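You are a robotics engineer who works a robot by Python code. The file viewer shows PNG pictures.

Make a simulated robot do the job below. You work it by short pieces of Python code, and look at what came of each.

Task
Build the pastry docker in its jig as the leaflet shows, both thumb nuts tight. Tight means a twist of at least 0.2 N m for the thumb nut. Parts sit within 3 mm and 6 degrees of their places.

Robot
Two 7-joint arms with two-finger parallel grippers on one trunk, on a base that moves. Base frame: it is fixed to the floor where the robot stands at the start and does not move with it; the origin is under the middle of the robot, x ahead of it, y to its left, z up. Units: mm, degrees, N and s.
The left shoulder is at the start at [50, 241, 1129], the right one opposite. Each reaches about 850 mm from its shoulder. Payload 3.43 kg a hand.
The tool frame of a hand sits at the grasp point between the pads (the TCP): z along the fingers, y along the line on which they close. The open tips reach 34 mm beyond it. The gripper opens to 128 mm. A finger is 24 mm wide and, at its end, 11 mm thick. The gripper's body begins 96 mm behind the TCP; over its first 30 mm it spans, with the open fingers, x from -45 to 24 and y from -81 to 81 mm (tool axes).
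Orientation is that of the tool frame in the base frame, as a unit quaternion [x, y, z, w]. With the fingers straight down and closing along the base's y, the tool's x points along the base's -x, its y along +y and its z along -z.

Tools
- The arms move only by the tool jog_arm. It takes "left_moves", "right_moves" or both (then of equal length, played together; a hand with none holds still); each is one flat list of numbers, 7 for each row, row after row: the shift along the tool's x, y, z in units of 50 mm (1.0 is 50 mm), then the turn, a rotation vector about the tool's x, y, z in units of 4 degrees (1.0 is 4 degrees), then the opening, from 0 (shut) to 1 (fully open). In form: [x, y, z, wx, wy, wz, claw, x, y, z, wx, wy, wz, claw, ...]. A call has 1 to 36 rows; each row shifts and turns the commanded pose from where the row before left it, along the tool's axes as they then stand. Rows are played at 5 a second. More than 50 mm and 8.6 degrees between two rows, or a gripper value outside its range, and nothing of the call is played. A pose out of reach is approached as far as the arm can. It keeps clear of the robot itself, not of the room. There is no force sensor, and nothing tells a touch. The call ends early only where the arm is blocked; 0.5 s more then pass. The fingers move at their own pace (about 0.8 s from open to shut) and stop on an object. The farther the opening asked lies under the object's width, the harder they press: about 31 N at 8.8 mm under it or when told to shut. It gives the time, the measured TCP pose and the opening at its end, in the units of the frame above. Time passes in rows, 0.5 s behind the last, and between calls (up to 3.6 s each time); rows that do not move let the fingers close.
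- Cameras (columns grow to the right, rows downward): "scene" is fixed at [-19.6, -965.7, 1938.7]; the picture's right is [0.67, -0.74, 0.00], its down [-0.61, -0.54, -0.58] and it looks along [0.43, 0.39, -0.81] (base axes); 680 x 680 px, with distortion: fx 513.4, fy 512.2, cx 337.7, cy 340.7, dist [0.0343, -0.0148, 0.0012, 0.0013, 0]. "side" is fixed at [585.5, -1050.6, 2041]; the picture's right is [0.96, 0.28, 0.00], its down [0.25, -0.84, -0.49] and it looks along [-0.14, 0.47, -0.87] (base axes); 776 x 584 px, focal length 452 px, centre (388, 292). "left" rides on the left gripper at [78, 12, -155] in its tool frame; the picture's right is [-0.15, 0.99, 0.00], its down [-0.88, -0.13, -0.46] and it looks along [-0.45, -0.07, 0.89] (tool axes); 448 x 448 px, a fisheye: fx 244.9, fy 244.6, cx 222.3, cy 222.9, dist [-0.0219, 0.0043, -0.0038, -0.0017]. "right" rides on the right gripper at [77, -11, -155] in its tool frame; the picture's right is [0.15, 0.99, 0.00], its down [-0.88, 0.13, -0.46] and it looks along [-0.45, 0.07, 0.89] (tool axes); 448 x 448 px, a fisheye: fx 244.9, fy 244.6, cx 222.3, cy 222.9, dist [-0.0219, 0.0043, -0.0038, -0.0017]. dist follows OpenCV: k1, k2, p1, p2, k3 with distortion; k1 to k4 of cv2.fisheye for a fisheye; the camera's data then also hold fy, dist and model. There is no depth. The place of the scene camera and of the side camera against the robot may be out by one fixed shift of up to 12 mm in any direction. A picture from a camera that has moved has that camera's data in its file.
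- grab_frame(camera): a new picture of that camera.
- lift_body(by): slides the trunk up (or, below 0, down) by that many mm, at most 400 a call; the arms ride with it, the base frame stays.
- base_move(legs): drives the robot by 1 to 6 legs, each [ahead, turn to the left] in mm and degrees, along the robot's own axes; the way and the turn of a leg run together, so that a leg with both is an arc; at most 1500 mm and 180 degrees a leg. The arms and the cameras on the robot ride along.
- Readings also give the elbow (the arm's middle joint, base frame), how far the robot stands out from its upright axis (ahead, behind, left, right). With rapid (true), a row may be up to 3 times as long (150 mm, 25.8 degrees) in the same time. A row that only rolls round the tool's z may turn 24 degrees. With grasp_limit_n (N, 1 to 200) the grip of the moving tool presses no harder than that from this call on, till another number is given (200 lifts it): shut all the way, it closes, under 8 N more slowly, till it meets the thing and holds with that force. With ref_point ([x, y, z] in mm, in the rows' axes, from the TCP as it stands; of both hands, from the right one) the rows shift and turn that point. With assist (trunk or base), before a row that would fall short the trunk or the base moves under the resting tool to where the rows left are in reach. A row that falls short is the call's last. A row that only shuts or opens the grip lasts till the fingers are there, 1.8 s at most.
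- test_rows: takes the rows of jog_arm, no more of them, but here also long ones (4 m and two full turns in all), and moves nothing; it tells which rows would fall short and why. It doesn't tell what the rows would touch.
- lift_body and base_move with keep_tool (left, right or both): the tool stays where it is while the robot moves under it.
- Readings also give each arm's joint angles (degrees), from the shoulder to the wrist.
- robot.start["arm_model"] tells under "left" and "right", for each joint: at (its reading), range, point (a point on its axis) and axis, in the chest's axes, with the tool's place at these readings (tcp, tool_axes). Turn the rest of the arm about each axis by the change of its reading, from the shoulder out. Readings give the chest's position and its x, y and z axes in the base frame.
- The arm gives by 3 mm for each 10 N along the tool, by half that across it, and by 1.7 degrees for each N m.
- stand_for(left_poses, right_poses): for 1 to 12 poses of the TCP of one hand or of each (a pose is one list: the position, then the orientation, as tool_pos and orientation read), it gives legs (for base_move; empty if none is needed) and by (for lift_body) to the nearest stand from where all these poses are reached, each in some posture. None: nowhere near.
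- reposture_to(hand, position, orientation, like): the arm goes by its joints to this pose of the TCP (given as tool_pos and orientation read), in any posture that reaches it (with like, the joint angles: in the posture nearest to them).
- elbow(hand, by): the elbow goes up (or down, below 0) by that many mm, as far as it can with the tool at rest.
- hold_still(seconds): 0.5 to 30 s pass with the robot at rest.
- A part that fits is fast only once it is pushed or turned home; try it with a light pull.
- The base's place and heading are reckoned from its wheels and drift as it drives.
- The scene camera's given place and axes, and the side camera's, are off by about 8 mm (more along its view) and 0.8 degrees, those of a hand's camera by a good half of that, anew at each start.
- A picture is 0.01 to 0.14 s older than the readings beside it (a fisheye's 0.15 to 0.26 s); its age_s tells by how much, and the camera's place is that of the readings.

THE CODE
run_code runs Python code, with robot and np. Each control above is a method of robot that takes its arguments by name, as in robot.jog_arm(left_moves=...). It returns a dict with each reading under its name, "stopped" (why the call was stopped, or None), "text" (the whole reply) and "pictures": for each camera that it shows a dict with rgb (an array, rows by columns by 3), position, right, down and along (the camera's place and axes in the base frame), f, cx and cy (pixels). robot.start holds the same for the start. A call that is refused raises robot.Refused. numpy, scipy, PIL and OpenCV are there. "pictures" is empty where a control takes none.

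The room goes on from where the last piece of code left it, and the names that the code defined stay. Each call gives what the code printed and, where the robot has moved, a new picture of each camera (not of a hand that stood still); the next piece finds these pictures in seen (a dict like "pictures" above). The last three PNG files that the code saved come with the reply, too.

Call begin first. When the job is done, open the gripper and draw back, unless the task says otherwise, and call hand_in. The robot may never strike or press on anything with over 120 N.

Request:
begin()

```text
The code runs in /workdir/runs/start0.
time_s: 0.0
left_tool_pos: [372.1, 5.3, 1239.0]
left_orientation: [0.0, 1.0, 0.001, 0.0]
left_grip_width: 127.9
left_joint angles: [132.0, 6.4, -81.8, 67.7, 127.1, -114.7, 72.9]
left_elbow: [281.6, 256.2, 1340.0]
right_tool_pos: [291.4, -330.2, 1185.9]
right_orientation: [0.0, 1.0, 0.001, 0.0]
right_grip_width: 127.9
right_joint angles: [1.0, 124.0, 37.6, 108.2, -42.9, 108.6, -142.1]
right_elbow: [62.0, -494.3, 1312.2]
trunk travel left (down, up): [-300.0, 101.0]
robot x, y, heading: [1.0, -0.6, -0.0]
stands out: [418.0, 280.0, 321.0, 566.0]
chest position: [0.2, -0.2, 1127.8]
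chest axes: [[1.0, 0.0, 0.0], [0.0, 1.0, 0.0], [0.0, 0.0, 1.0]]
at 0 s; pictures: scene, right, left, side
```

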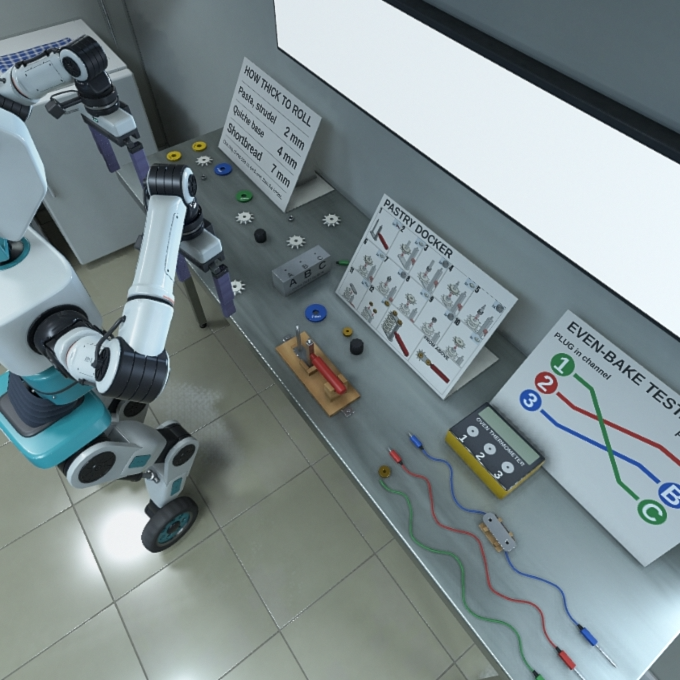

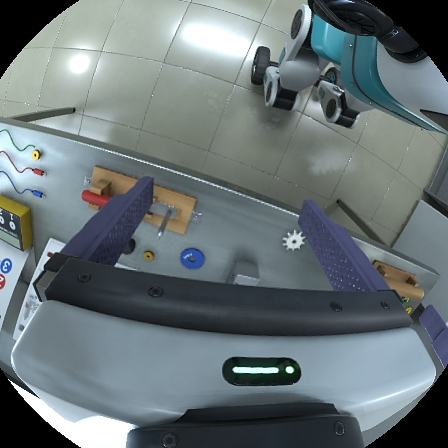

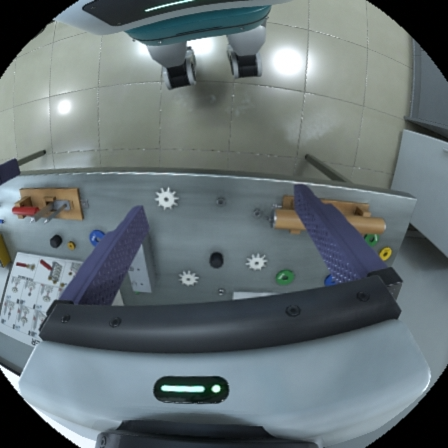

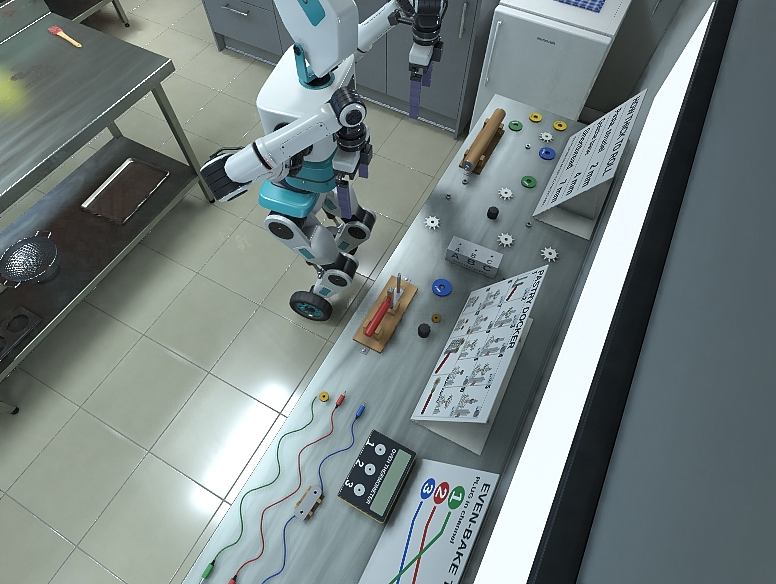

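```python
from PIL import Image
import cv2
print(robot.start.keys())
P=robot.start['pictures']
for k,v in P.items():
    print(k,{a:(b if a!='rgb' else b.shape) for a,b in v.items()})
def crop(im,box,s,name):
    x0,y0,x1,y1=box
    I=Image.fromarray(im[y0:y1,x0:x1]).resize((int((x1-x0)*s),int((y1-y0)*s)),Image.LANCZOS); I.save(name)
crop(P['scene']['rgb'],(320,180,530,410),5,'a.png')
crop(P['scene']['rgb'],(200,180,400,430),4,'b.png')
crop(P['side']['rgb'],(340,100,600,370),4,'c.png')
print(robot.start['arm_model'])
```

```text
dict_keys(['stopped', 'text', 'time_s', 'left_tool_pos', 'left_orientation', 'left_grip_width', 'left_joint angles', 'left_elbow', 'right_tool_pos', 'right_orientation', 'right_grip_width', 'right_joint angles', 'right_elbow', 'trunk travel left (down, up)', 'robot x, y, heading', 'stands out', 'chest position', 'chest axes', 'pictures', 'arm_model'])
scene {'position': array([ -19.6, -965.7, 1938.7]), 'right': array([ 0.6689, -0.7434,  0.    ]), 'down': array([-0.6056, -0.5449, -0.58  ]), 'along': array([ 0.4311,  0.3879, -0.8146]), 'f': 513.4, 'cx': 337.7, 'cy': 340.7, 'fy': 512.2, 'dist': array([ 0.0343, -0.0148,  0.0012,  0.0013,  0.    ]), 'model': 'radial', 'age_s': 0.073, 'rgb': (680, 680, 3)}
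right {'position': array([ 213.9, -341.2, 1341.7]), 'right': array([-1.476e-01,  9.891e-01,  6.000e-04]), 'down': array([0.881 , 0.1312, 0.4547]), 'along': array([ 0.4496,  0.0676, -0.8906]), 'f': 244.9, 'cx': 222.3, 'cy': 222.9, 'fy': 244.6, 'dist': array([-0.0219,  0.0043, -0.0038, -0.0017]), 'model': 'fisheye', 'age_s': 0.255, 'rgb': (448, 448, 3)}
left {'position': array([ 295.5,   15. , 1395. ]), 'right': array([0.1471, 0.9891, 0.    ]), 'down': array([ 0.8806, -0.1309,  0.4555]), 'along': array([ 0.4506, -0.067 , -0.8902]), 'f': 244.9, 'cx': 222.3, 'cy': 222.9, 'fy': 244.6, 'dist': array([-0.0219,  0.0043, -0.0038, -0.0017]), 'model': 'fisheye', 'age_s': 0.247, 'rgb': (448, 448, 3)}
side {'position': array([  585.5, -1050.6,  2041. ]), 'right': array([0.9596, 0.2814, 0.    ]), 'down': array([ 0.2451, -0.8359, -0.4912]), 'along': array([-0.1382,  0.4713, -0.8711]), 'f': 452.2, 'cx': 388.0, 'cy': 292.0, 'age_s': 0.089, 'rgb': (584, 776, 3)}
{'left': {'at': [132.0, 6.38, -81.8, 67.74, 127.05, -114.71, 72.89], 'range': [[-66.0, 170.0], [-23.0, 147.0], [-147.0, 147.0], [2.0, 144.0], [-164.0, 164.0], [-115.0, 115.0], [-172.0, 172.0]], 'point': [[50.0, 176.8, 0.0], [50.0, 241.2, 0.0], [118.7, 251.5, 61.8], [278.7, 255.9, 209.7], [318.1, 182.1, 260.8], [372.6, 5.0, 346.1], [372.6, 5.0, 291.1]], 'axis': [[0.0, -1.0, 0.0], [-0.6691, 0.0, 0.7432], [-0.7386, -0.1112, -0.6649], [0.674, -0.1417, -0.725], [-0.2673, 0.8682, -0.4181], [-0.9557, -0.2942, 0.0], [0.0, 0.0001, 1.0]], 'slides': [False, False, False, False, False, False, False], 'tcp': [372.6, 5.0, 110.1], 'tool_axes': [[-1.0, 0.0, 0.0], [0.0, 1.0, -0.0001], [0.0, -0.0001, -1.0]]}, 'right': {'at': [1.01, 123.95, 37.62, 108.2, -42.94, 108.63, -142.07], 'range': [[-66.0, 170.0], [-23.0, 147.0], [-147.0, 147.0], [2.0, 144.0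], [-164.0, 164.0], [-115.0, 115.0], [-172.0, 172.0]], 'point': [[50.0, -176.7, 0.0], [50.0, -241.1, 0.0], [49.1, -318.3, 51.9], [62.6, -491.5, 183.5], [139.0, -449.2, 228.1], [291.4, -330.2, 293.3], [291.4, -330.2, 238.3]], 'axis': [[0.0, -1.0, 0.0], [-0.9998, 0.0, -0.0176], [-0.0098, -0.8295, 0.5584], [-0.6218, 0.4424, 0.6462], [0.747, 0.5829, 0.3198], [-0.6155, 0.7881, 0.0011], [-0.0004, 0.0011, -1.0]], 'slides': [False, False, False, False, False, False, False], 'tcp': [291.3, -330.0, 57.3], 'tool_axes': [[-1.0, -0.001, 0.0004], [-0.001, 1.0, 0.0011], [-0.0004, 0.0011, -1.0]]}}
at 0 s; pictures: a.png, b.png, c.png
```

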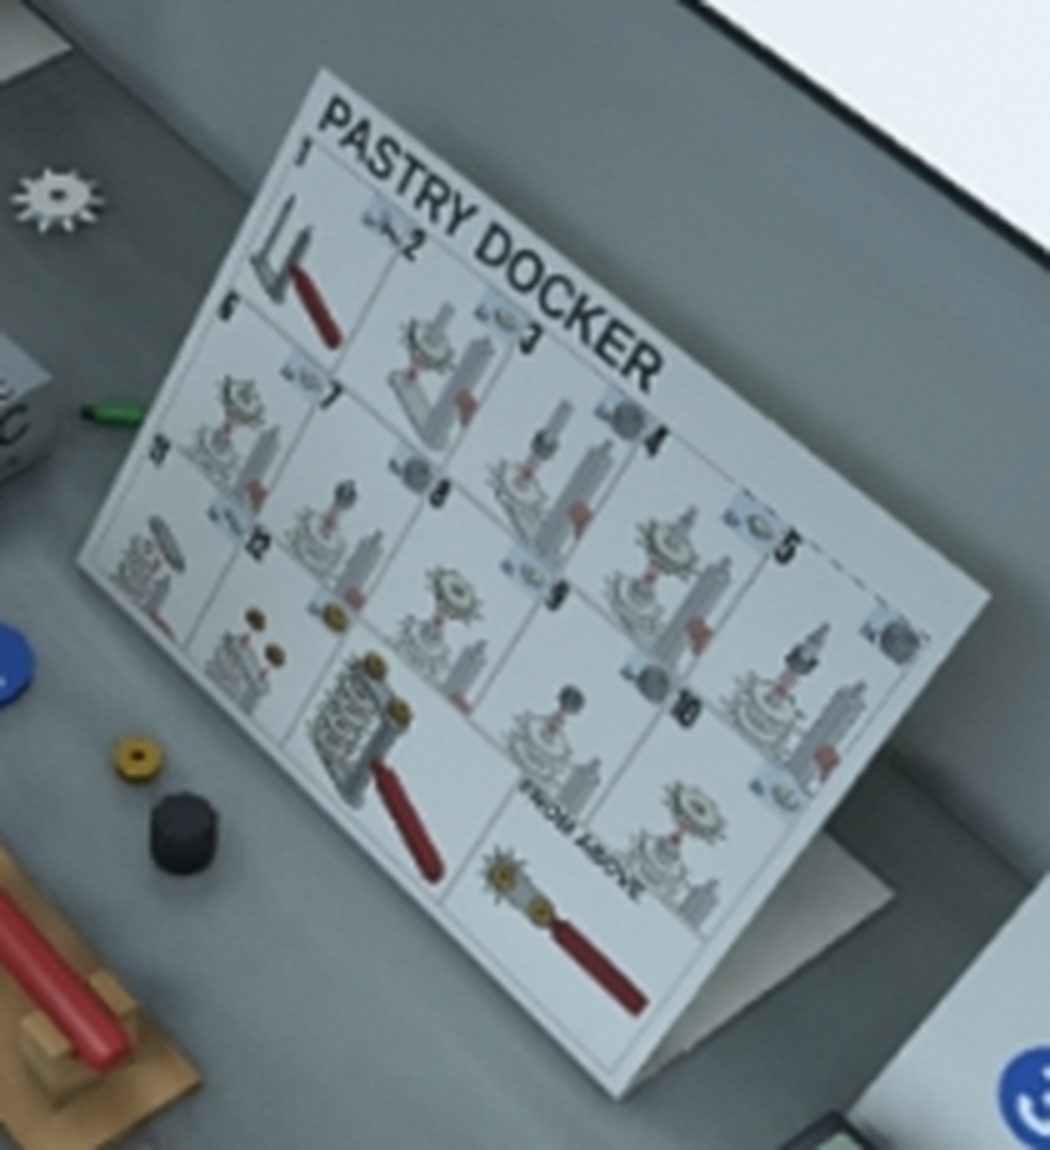

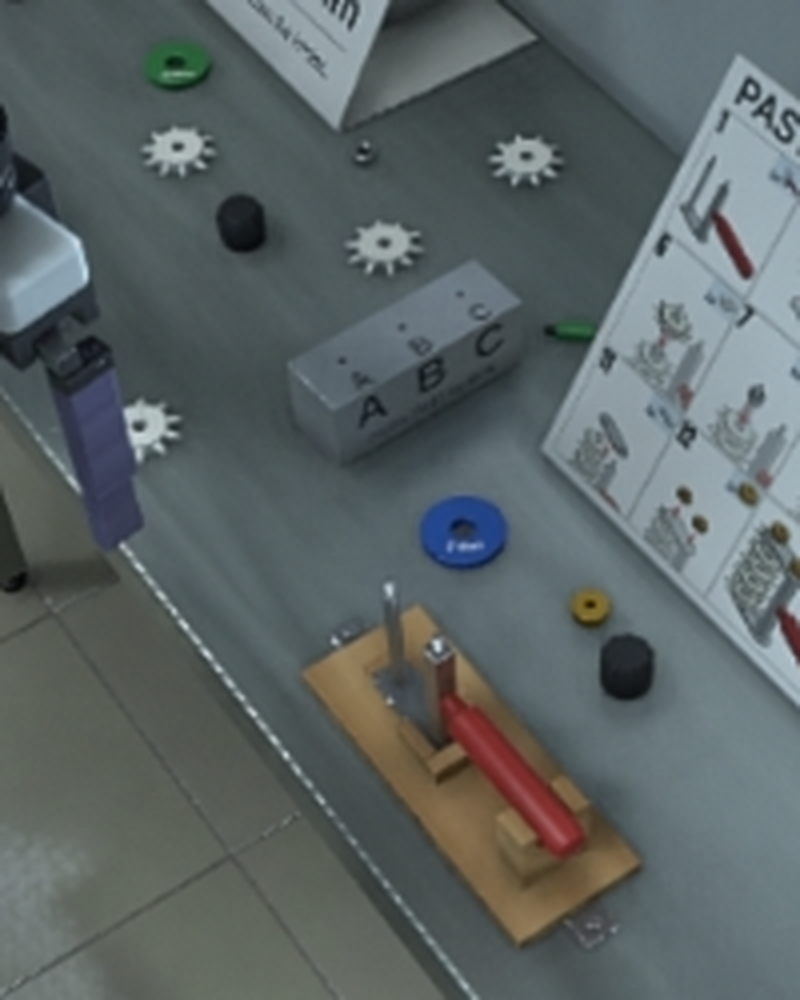

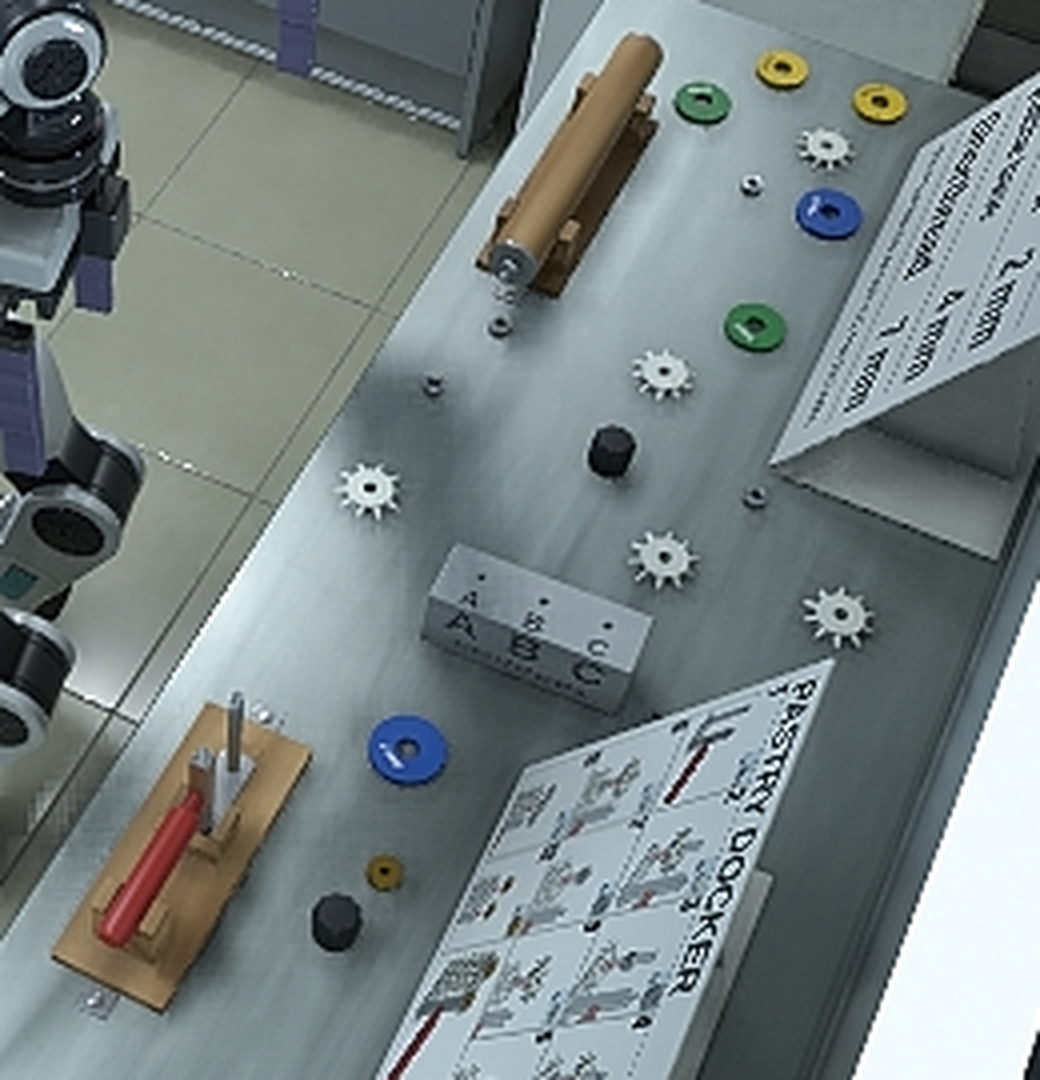

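```python
from scipy.spatial.transform import Rotation as Rot
np.set_printoptions(precision=1,suppress=True,linewidth=160)
def camR(c): 
    M=np.array([c['right'],c['down'],c['along']],float)
    U,S,Vt=np.linalg.svd(M); return U@Vt
def Kof(c): return np.array([[c['f'],0,c['cx']],[0,c.get('fy',c['f']),c['cy']],[0,0,1.]])
def rays(c,uv):
    uv=np.array(uv,float).reshape(-1,1,2)
    m=c.get('model')
    if m=='fisheye': n=cv2.fisheye.undistortPoints(uv,Kof(c),np.array(c['dist'],float))
    elif m=='radial': n=cv2.undistortPoints(uv,Kof(c),np.array(c['dist'],float))
    else: n=cv2.undistortPoints(uv,Kof(c),None)
    n=n.reshape(-1,2); d=np.c_[n,np.ones(len(n))]@camR(c)
    return d/np.linalg.norm(d,axis=1)[:,None]
def proj(c,X):
    X=np.array(X,float).reshape(-1,3); q=(X-c['position'])@camR(c).T
    m=c.get('model')
    if m=='fisheye':
        r=np.hypot(q[:,0],q[:,1]); th=np.arctan2(r,q[:,2]); k=c['dist']
        td=th*(1+k[0]*th**2+k[1]*th**4+k[2]*th**6+k[3]*th**8)
        s=td/np.maximum(r,1e-9)
        return np.c_[c['f']*q[:,0]*s+c['cx'],c['fy']*q[:,1]*s+c['cy']]
    d=np.array(c['dist'],float) if m=='radial' else None
    return cv2.projectPoints(q.reshape(-1,1,3),np.zeros(3),np.zeros(3),Kof(c),d)[0].reshape(-1,2)
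def onz(c,uv,z):
    d=rays(c,uv); t=(z-c['position'][2])/d[:,2]
    r=c['position']+d*t[:,None]
    return r[0] if len(r)==1 else r
def tri(obs):
    A=np.zeros((3,3));b=np.zeros(3)
    L=[]
    for c,uv in obs:
        d=rays(c,uv)[0];M=np.eye(3)-np.outer(d,d);A+=M;b+=M@c['position'];L.append((M,c['position']))
    X=np.linalg.solve(A,b)
    return X,np.array([np.linalg.norm(M@(X-p)) for M,p in L])
S0=P['scene'];D0=P['side'];L0=P['left'];R0=P['right']
pts={'w1':[(S0,(235.5,286.5)),(D0,(432.3,222)),(L0,(166.5,198.5)),(R0,(294,240.5))],
'w2':[(S0,(296,241)),(D0,(505.7,239.5)),(L0,(189,277.5))],
'w3':[(S0,(244.5,217)),(D0,(505.7,193)),(L0,(257.5,262))],
'w4':[(S0,(331.5,219.3)),(D0,(550,253.7))],
'w5':[(S0,(204.5,160.5)),(D0,(546.5,136.7))],
'blue':[(S0,(315.7,312.5)),(D0,(442,287.3)),(R0,(192,258))],
'nut1':[(S0,(347.5,331)),(D0,(436,318)),(R0,(149,256))],
'nut2':[(S0,(384.5,471)),(D0,(324,397)),(R0,(36,154.5))],
'axletop':[(S0,(297.3,326)),(D0,(399,273.5))],
'posttop':[(S0,(309.7,341.5)),(D0,(390.5,289))],
'cheek':[(S0,(497,530)),(D0,(308,501))],
}
for k,v in pts.items(): print(k,*tri(v))
crop(S0['rgb'],(360,420,620,680),4,'a.png')
crop(D0['rgb'],(180,370,430,584),4,'b.png')
```

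```text
w1 [ 471.4 -140.6  889.5] [12.2  4.9  2.2  8. ]
w2 [ 708.3 -139.7  888.9] [9.9 5.5 5.4]
w3 [677.6  46.7 892.7] [8.1 5.4 4.2]
w4 [ 837.4 -172.1  912.2] [2.8 2.8]
w5 [768.4 325.4 914.2] [0.7 0.7]
blue [ 553.9 -363.4  885.3] [11.4  3.7  8.3]
nut1 [ 562.  -466.6  888.6] [11.7  5.8  7.4]
nut2 [ 337.1 -768.4  887.8] [12.3  7.2  8. ]
axletop [ 435.7 -435.1 1020.4] [0.9 0.9]
posttop [ 426.3 -482.7 1014.2] [1.6 1.6]
cheek [  388.6 -1010.    927. ] [4.9 4.9]
at 0 s; pictures: a.png, b.png
```

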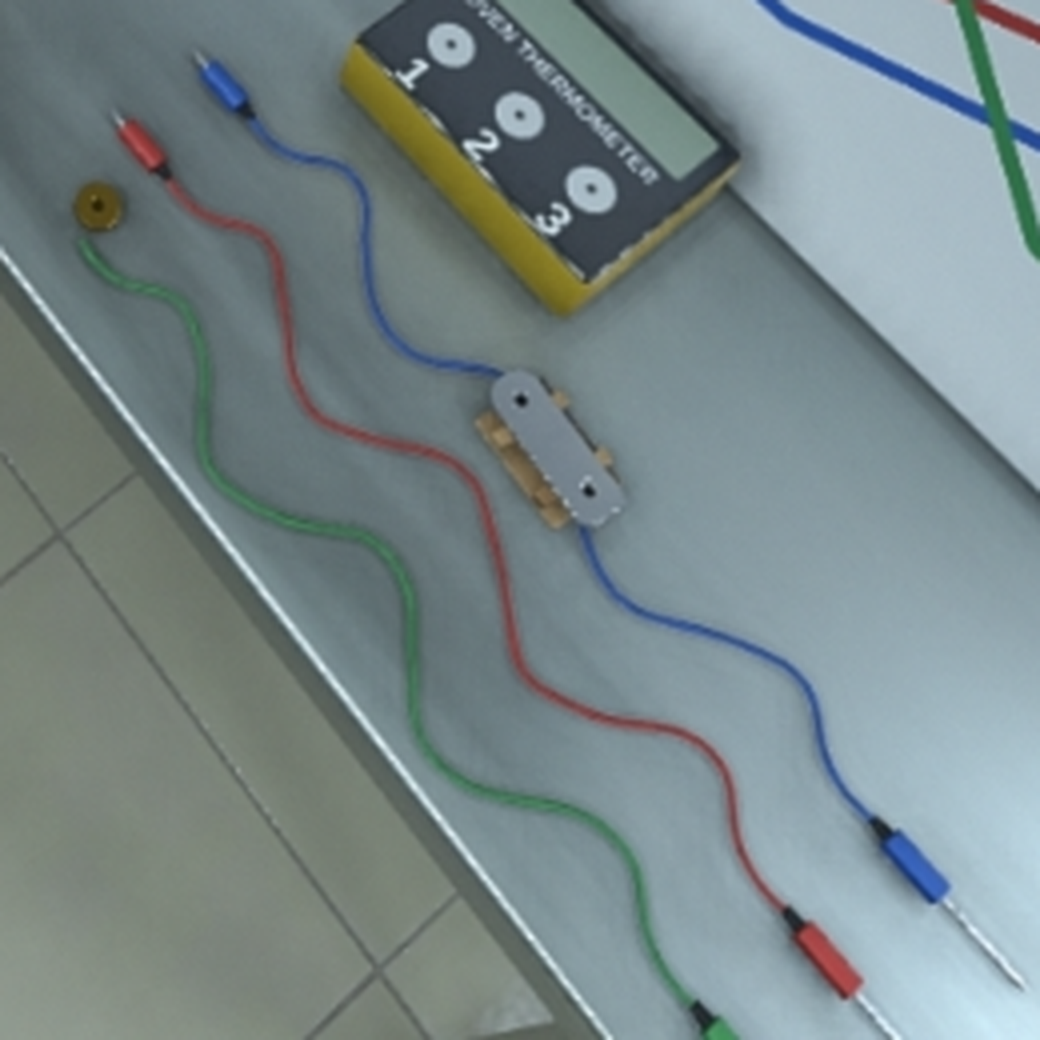

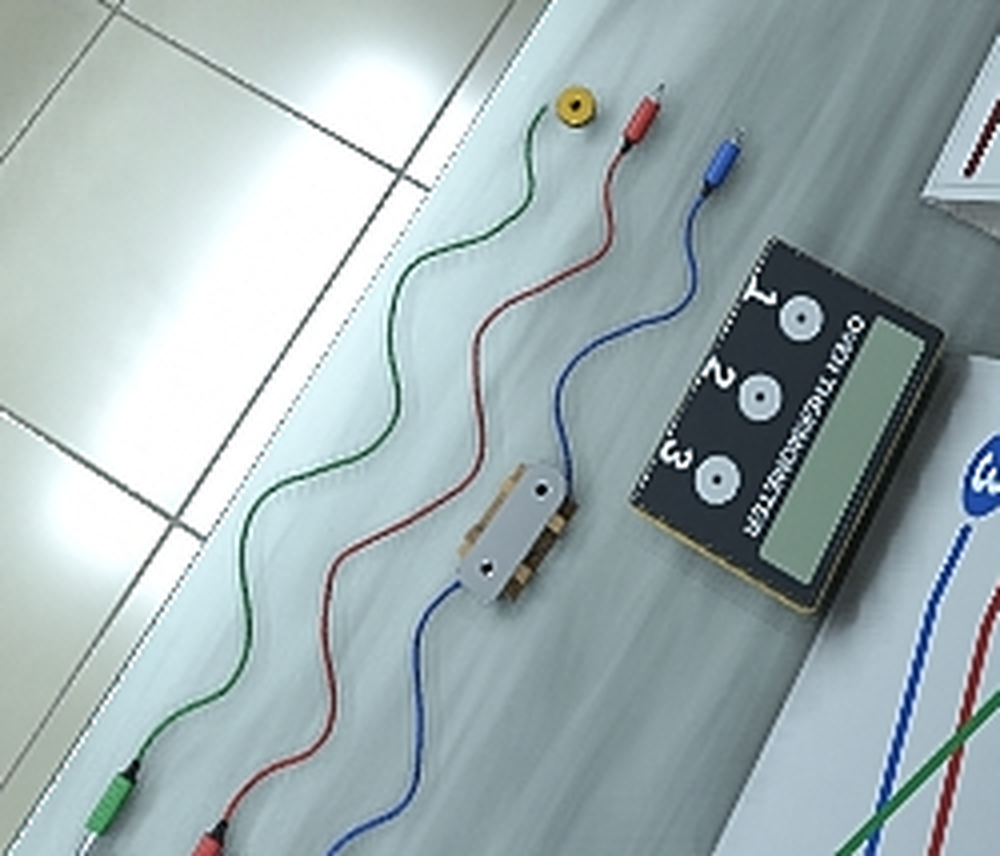

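```python
lf={'TL':[(S0,(384.7,193.6)),(D0,(548.5,264.5))],
'TR':[(S0,(518.3,299.3)),(D0,(481,421))],
'BL':[(S0,(335.5,292.3)),(D0,(470.5,292))],
'BR':[(S0,(443.7,399.7)),(D0,(411,420))]}
for k,v in lf.items(): print(k,*tri(v))
print(onz(D0,[(495,95),(400,255),(185,584),(590,120)],895))
print(onz(S0,[(230,318),(360,480),(515,680)],885))
print(onz(L0,[(100,173),(300,177),(415,197)],885))
print(onz(R0,[(10,124),(250,198),(430,278)],885))
state={}
def upd(r):
    state.update({k:v for k,v in r.items() if k not in('pictures','text')}); return r
upd(robot.start)
def pose(h): return np.array(state[h+'_tool_pos'],float),Rot.from_quat(state[h+'_orientation']).as_matrix()
def Rdown(yaw=0,tilt=0):
    # yaw about base z from the default fingers-down pose; tilt>0: fingers lean toward tool -x (forward at yaw 0)
    return Rot.from_euler('z',yaw,degrees=True).as_matrix()@np.diag([-1.,1,-1])@Rot.from_euler('y',-tilt,degrees=True).as_matrix()
print(Rdown(0,30)[:,2]*10)
def mkrows(p0,R0,p1,R1,g,step=40,astep=7,n=None):
    rv=Rot.from_matrix(R0.T@R1).as_rotvec(degrees=True)
    if n is None: n=int(max(1,np.ceil(np.linalg.norm(p1-p0)/step),np.ceil(np.linalg.norm(rv)/astep)))
    rows=[];R=R0.copy();dR=Rot.from_rotvec(rv/n,degrees=True).as_matrix()
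    for i in range(n):
        s=R.T@((p1-p0)/n); rows.append(list(s/50)+list(rv/n/4)+[g]); R=R@dR
    return rows
grip={'left':1.0,'right':1.0}
def flat(rows): return [float(x) for r in rows for x in r]
def test(h,p1,R1):
    p0,R0=pose(h); rows=mkrows(p0,R0,np.array(p1,float),R1,grip[h],step=60,astep=12)
    return robot.test_rows(**{h+'_moves':flat(rows)})['text']
print(test('right',[450,-520,1150],Rdown(-13,30)))
```

```text
TL [ 783.2 -393.1 1155.4] [2.2 2.2]
TR [ 697.5 -796.  1166.4] [3. 3.]
BL [ 633.2 -372.5  915.6] [2.4 2.4]
BR [ 563.3 -767.8  908.5] [3.5 3.5]
[[  554.2   522.6   895. ]
 [  402.3  -295.9   895. ]
 [  189.4 -1238.4   895. ]
 [  915.8   481.8   895. ]]
[[  404.8  -207.2   885. ]
 [  301.3  -740.    885. ]
 [  213.4 -1159.1   885. ]]
[[ 381.5 -287.4  885. ]
 [ 465.1  165.2  885. ]
 [ 552.3  534.2  885. ]]
[[ 251.  -863.2  885. ]
 [ 380.7 -259.8  885. ]
 [ 553.1  453.8  885. ]]
[ 5.   0.  -8.7]
every row is in reach
at 0 s; pictures: scene, side
```

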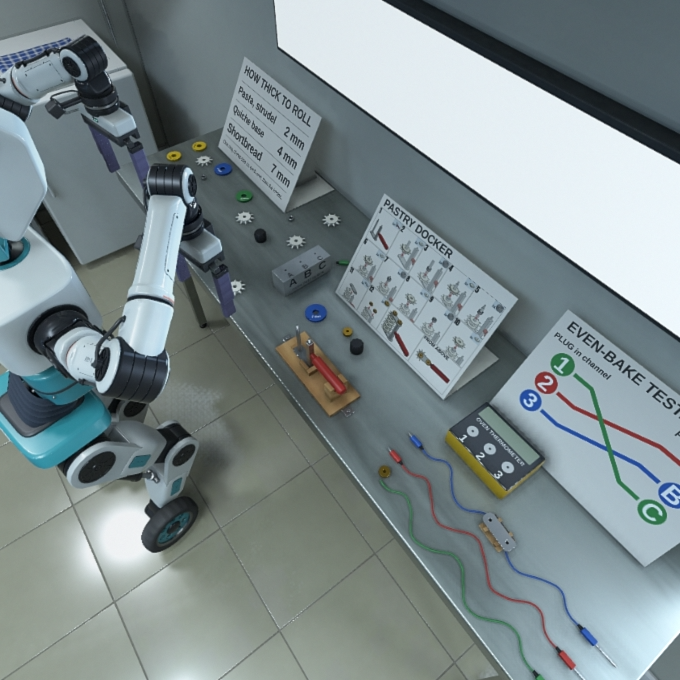

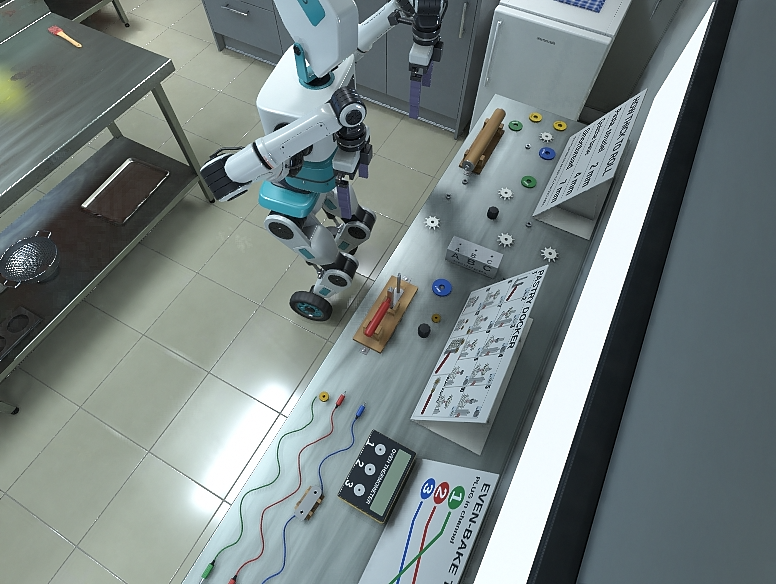

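```python
def jog(h,rows,**kw):
    out=None
    for i in range(0,len(rows),36):
        out=upd(robot.jog_arm(**{h+'_moves':flat(rows[i:i+36])},**kw))
        if out['stopped']: print('STOPPED',out['stopped']); break
    return out
def move(h,p1,R1=None,g=None,step=40,astep=7,n=None,quiet=False,**kw):
    p0,R0_=pose(h)
    if R1 is None: R1=R0_
    if g is not None: grip[h]=g
    p1=np.array(p1,float)
    r=jog(h,mkrows(p0,R0_,p1,R1,grip[h],step,astep,n),**kw)
    p,R=pose(h)
    if not quiet: print(h,'at',p,'err',p-p1,'ang %.2f'%np.degrees(Rot.from_matrix(R1.T@R).magnitude()),'w',state[h+'_grip_width'],'J',np.array(state[h+'_joint angles']),'t',state['time_s'])
    return r
CAMOFF={'left':np.array([78,12,-155.]),'right':np.array([77,-11,-155.])}
def grab(cam):
    r=robot.grab_frame(camera=cam); return r['pictures'][cam]
Rl=Rdown(-13,58)
p=np.array([465,-530,1175])-Rl@CAMOFF['right']
print(p,test('right',p,Rl))
```

```text
[ 635.3 -558.  1158.2] every row is in reach
at 0 s; pictures: scene, side
```

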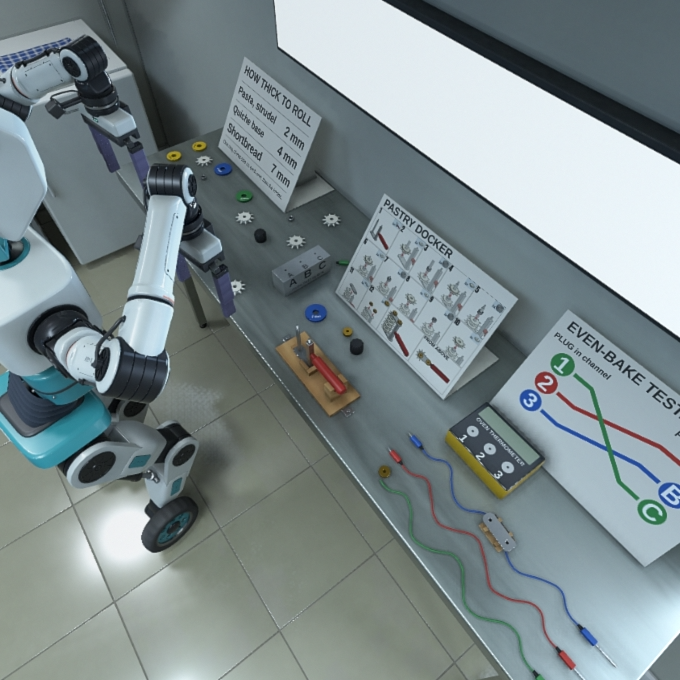

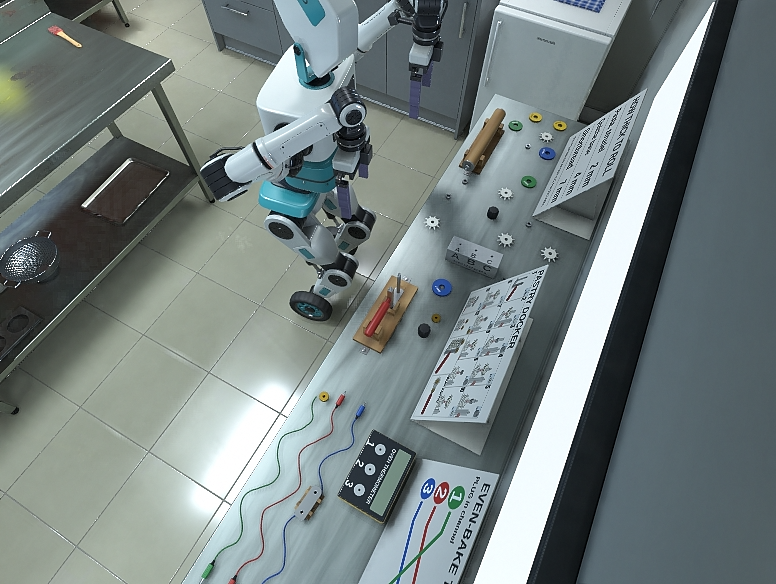

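```python
move('right',p,Rl)
c=grab('right'); LF1=c
def big(c,name,s=2.5,box=(0,0,448,448),rot=True):
    x0,y0,x1,y1=box
    I=Image.fromarray(c['rgb'][y0:y1,x0:x1]).resize((int((x1-x0)*s),int((y1-y0)*s)),Image.LANCZOS)
    if rot: I=I.rotate(180)
    I.save(name)
big(c,'a.png',3,(30,0,420,300))
```

```text
right at [ 635.4 -557.3 1158.4] err [0.1 0.7 0.2] ang 0.29 w 127.9 J [ -30.4  117.2   33.5   77.7  -88.9   40.1 -154.5] t 2.7
at 3 s; pictures: scene, right, side, a.png
```

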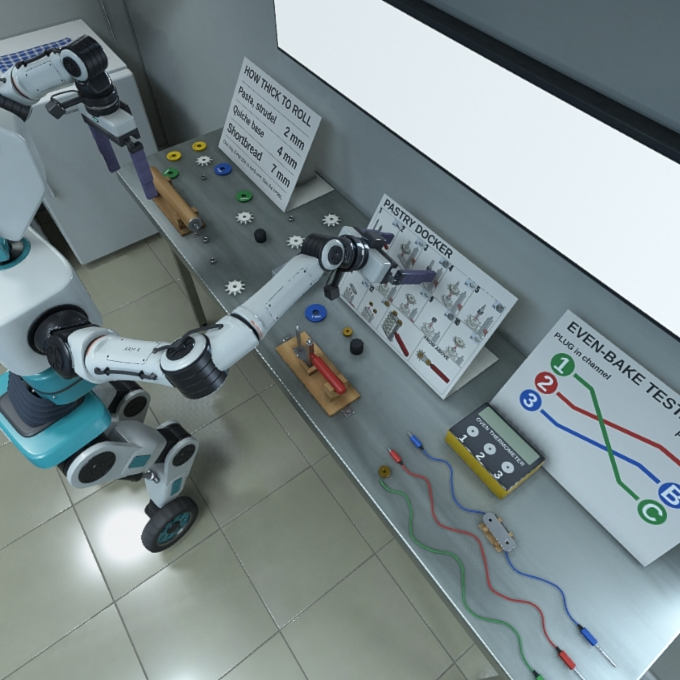

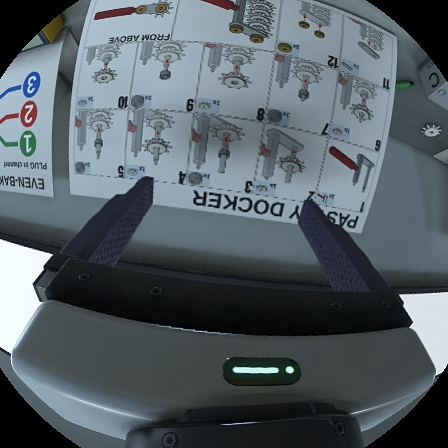

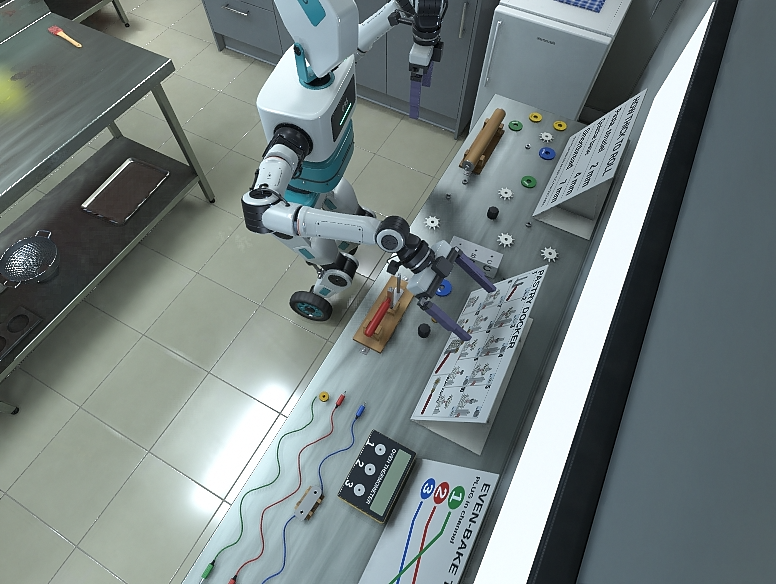

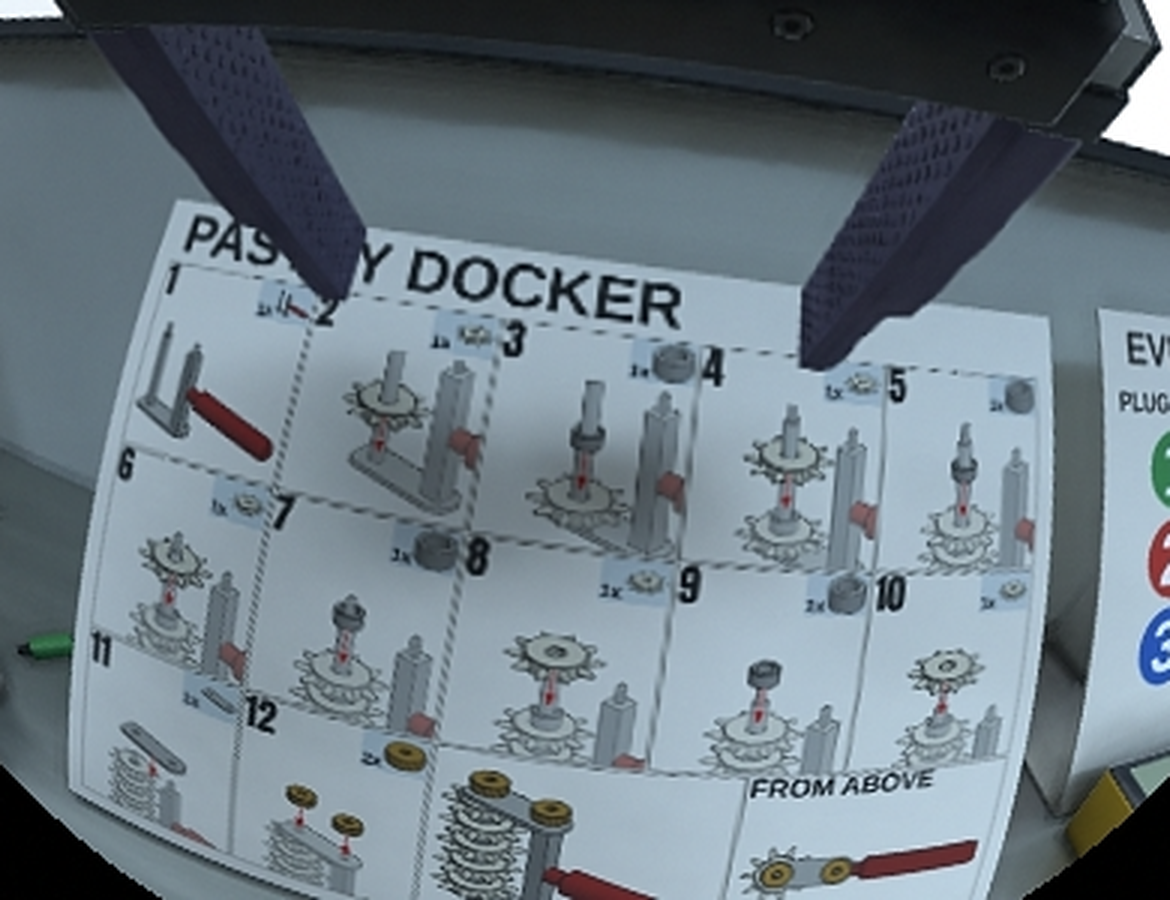

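```python
Rl=Rdown(-13,42)
p=np.array([470,-570,1150])-Rl@CAMOFF['right']
print(p)
move('right',p,Rl)
c=grab('right'); LF2=c
# rectify leaflet
def rectify(c,O,ex,ey,W,H,s):
    u,v=np.meshgrid(np.arange(0,W,1/s),np.arange(0,H,1/s))
    X=O+u[...,None]*ex+v[...,None]*ey
    m=proj(c,X.reshape(-1,3)).reshape(u.shape+(2,)).astype(np.float32)
    return cv2.remap(c['rgb'],m[...,0],m[...,1],cv2.INTER_CUBIC)
TL=np.array([783.2,-393.1,1145.]);TR=np.array([697.5,-796,1145.]);BL=np.array([640,-372.5,895.])
ex=(TR-TL)/np.linalg.norm(TR-TL);ey=BL-TL;ey-=ex*(ey@ex);ey/=np.linalg.norm(ey)
Image.fromarray(rectify(c,TL-30*ex-10*ey,ex,ey,470,340,3)).save('a.png')
```

```text
[ 629.3 -595.5 1086.3]
right at [ 629.7 -595.8 1085.9] err [ 0.4 -0.3 -0.4] ang 0.22 w 127.9 J [ -47.7  119.5   46.4   60.1  -75.3   53.5 -172.8] t 4.1
at 4 s; pictures: scene, right, side, a.png
```

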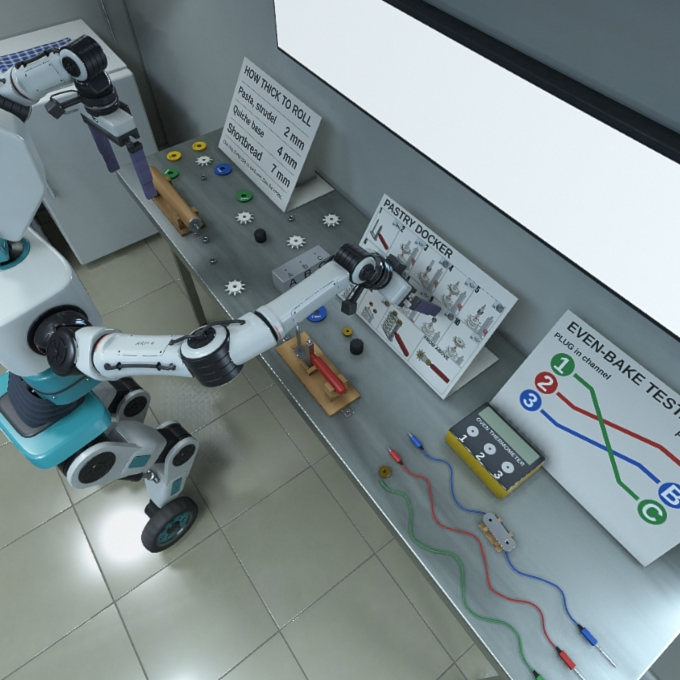

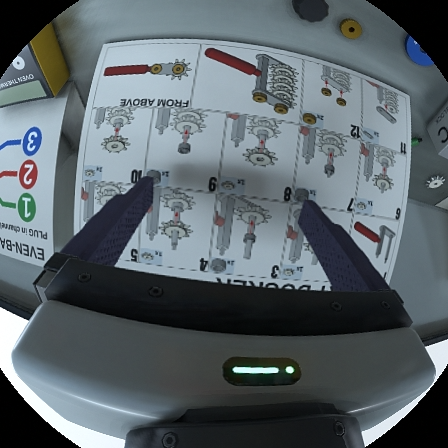

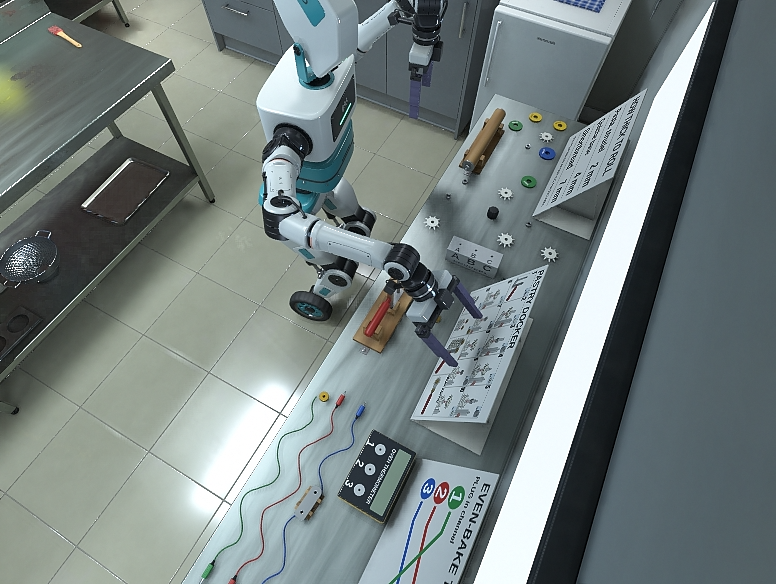

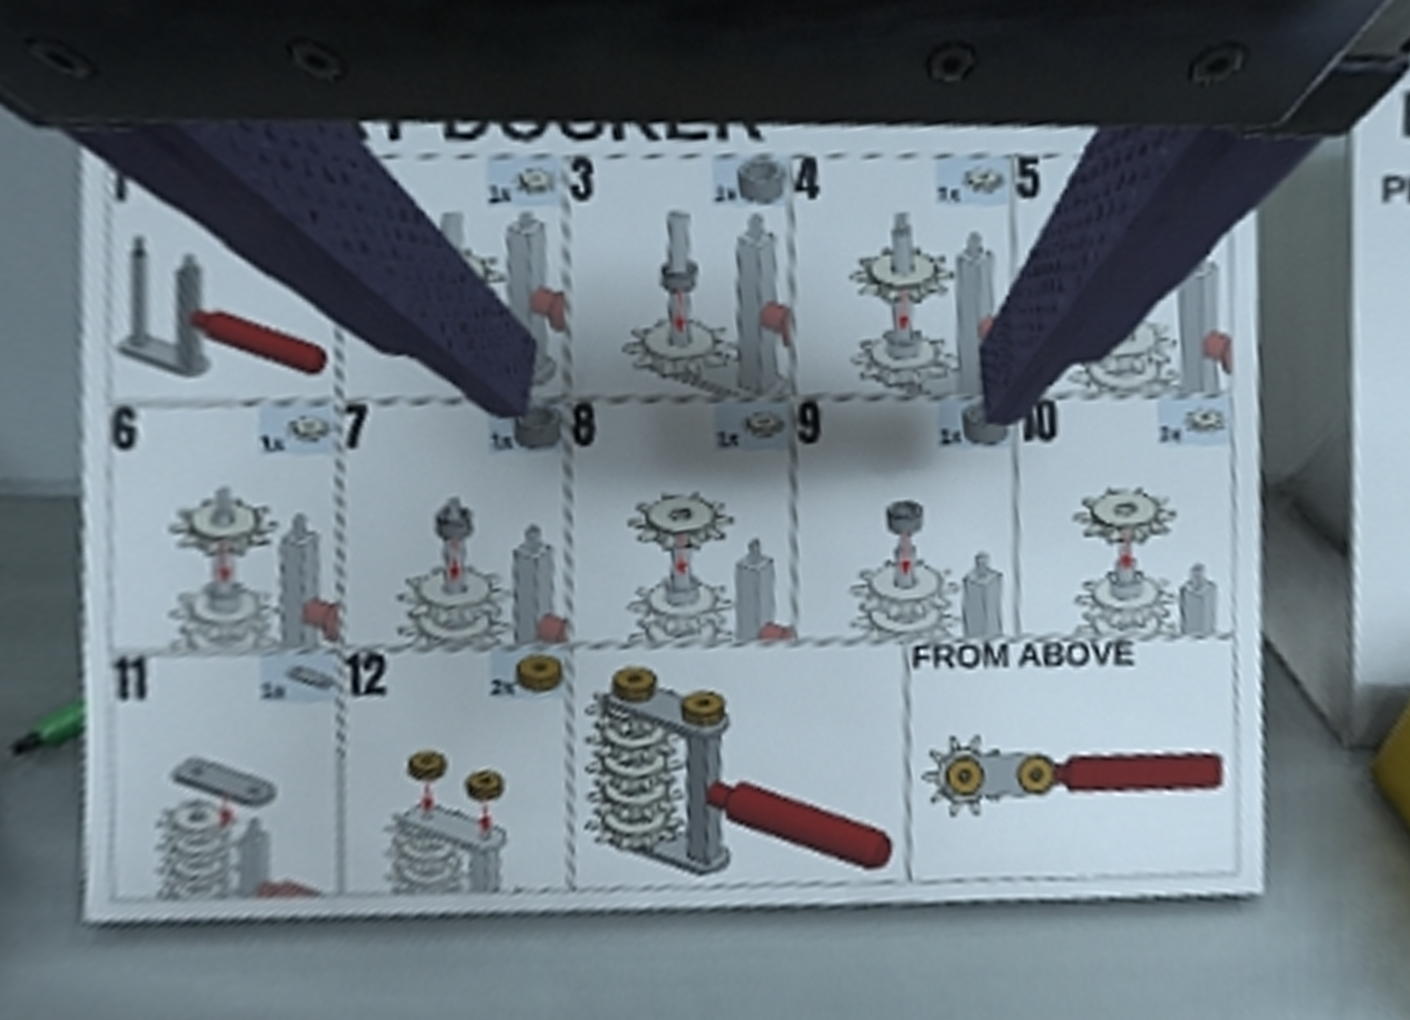

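```python
move('right',[560,-560,1130],Rdown(-13,35))
move('right',[470,-470,1120],Rdown(-13,0))
c=grab('right'); big(c,'a.png',3,(30,0,420,300))
print(tri([(D0,(343,268)),(S0,(180,447))]),tri([(D0,(310,305)),(S0,(168,522))]))
print({k:v for k,v in state.items() if k not in('arm_model',)})
```

```text
right at [ 559.5 -560.1 1130.2] err [-0.5 -0.1  0.2] ang 0.30 w 127.9 J [ -30.9  115.4   42.5   73.6  -80.2   70.  -165.1] t 5.1
right at [ 470.7 -469.6 1121.3] err [0.7 0.4 1.3] ang 0.44 w 127.9 J [ -35.4  127.9   43.3   67.4  -62.2  102.3 -162.3] t 6.7
(array([ 137.7, -179.1,  504.7]), array([13.1, 13.1])) (array([ -21.9, -230.3,  229.7]), array([4., 4.]))
{'stopped': None, 'time_s': 6.7, 'left_tool_pos': [372.2, 5.4, 1238.9], 'left_orientation': [0.0, 1.0, 0.001, 0.0], 'left_grip_width': 127.9, 'left_joint angles': [131.9, 6.5, -81.8, 68.0, 127.0, -114.6, 73.0], 'left_elbow': [280.7, 256.0, 1340.7], 'right_tool_pos': [470.7, -469.6, 1121.3], 'right_orientation': [0.11, 0.994, 0.0, -0.002], 'right_grip_width': 127.9, 'right_joint angles': [-35.4, 127.9, 43.3, 67.4, -62.2, 102.3, -162.3], 'right_elbow': [177.1, -478.3, 1286.3], 'trunk travel left (down, up)': [-300.0, 101.0], 'robot x, y, heading': [1.0, -0.6, -0.0], 'stands out': [518.0, 280.0, 322.0, 551.0], 'chest position': [-0.4, -0.0, 1130.2], 'chest axes': [[1.0, 0.0, -0.0001], [0.0, 1.0, -0.0001], [0.0001, 0.0001, 1.0]], "right joints allow a turn about the tool's z of": [340.0, -10.0]}
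at 7 s; pictures: scene, right, side, a.png
```

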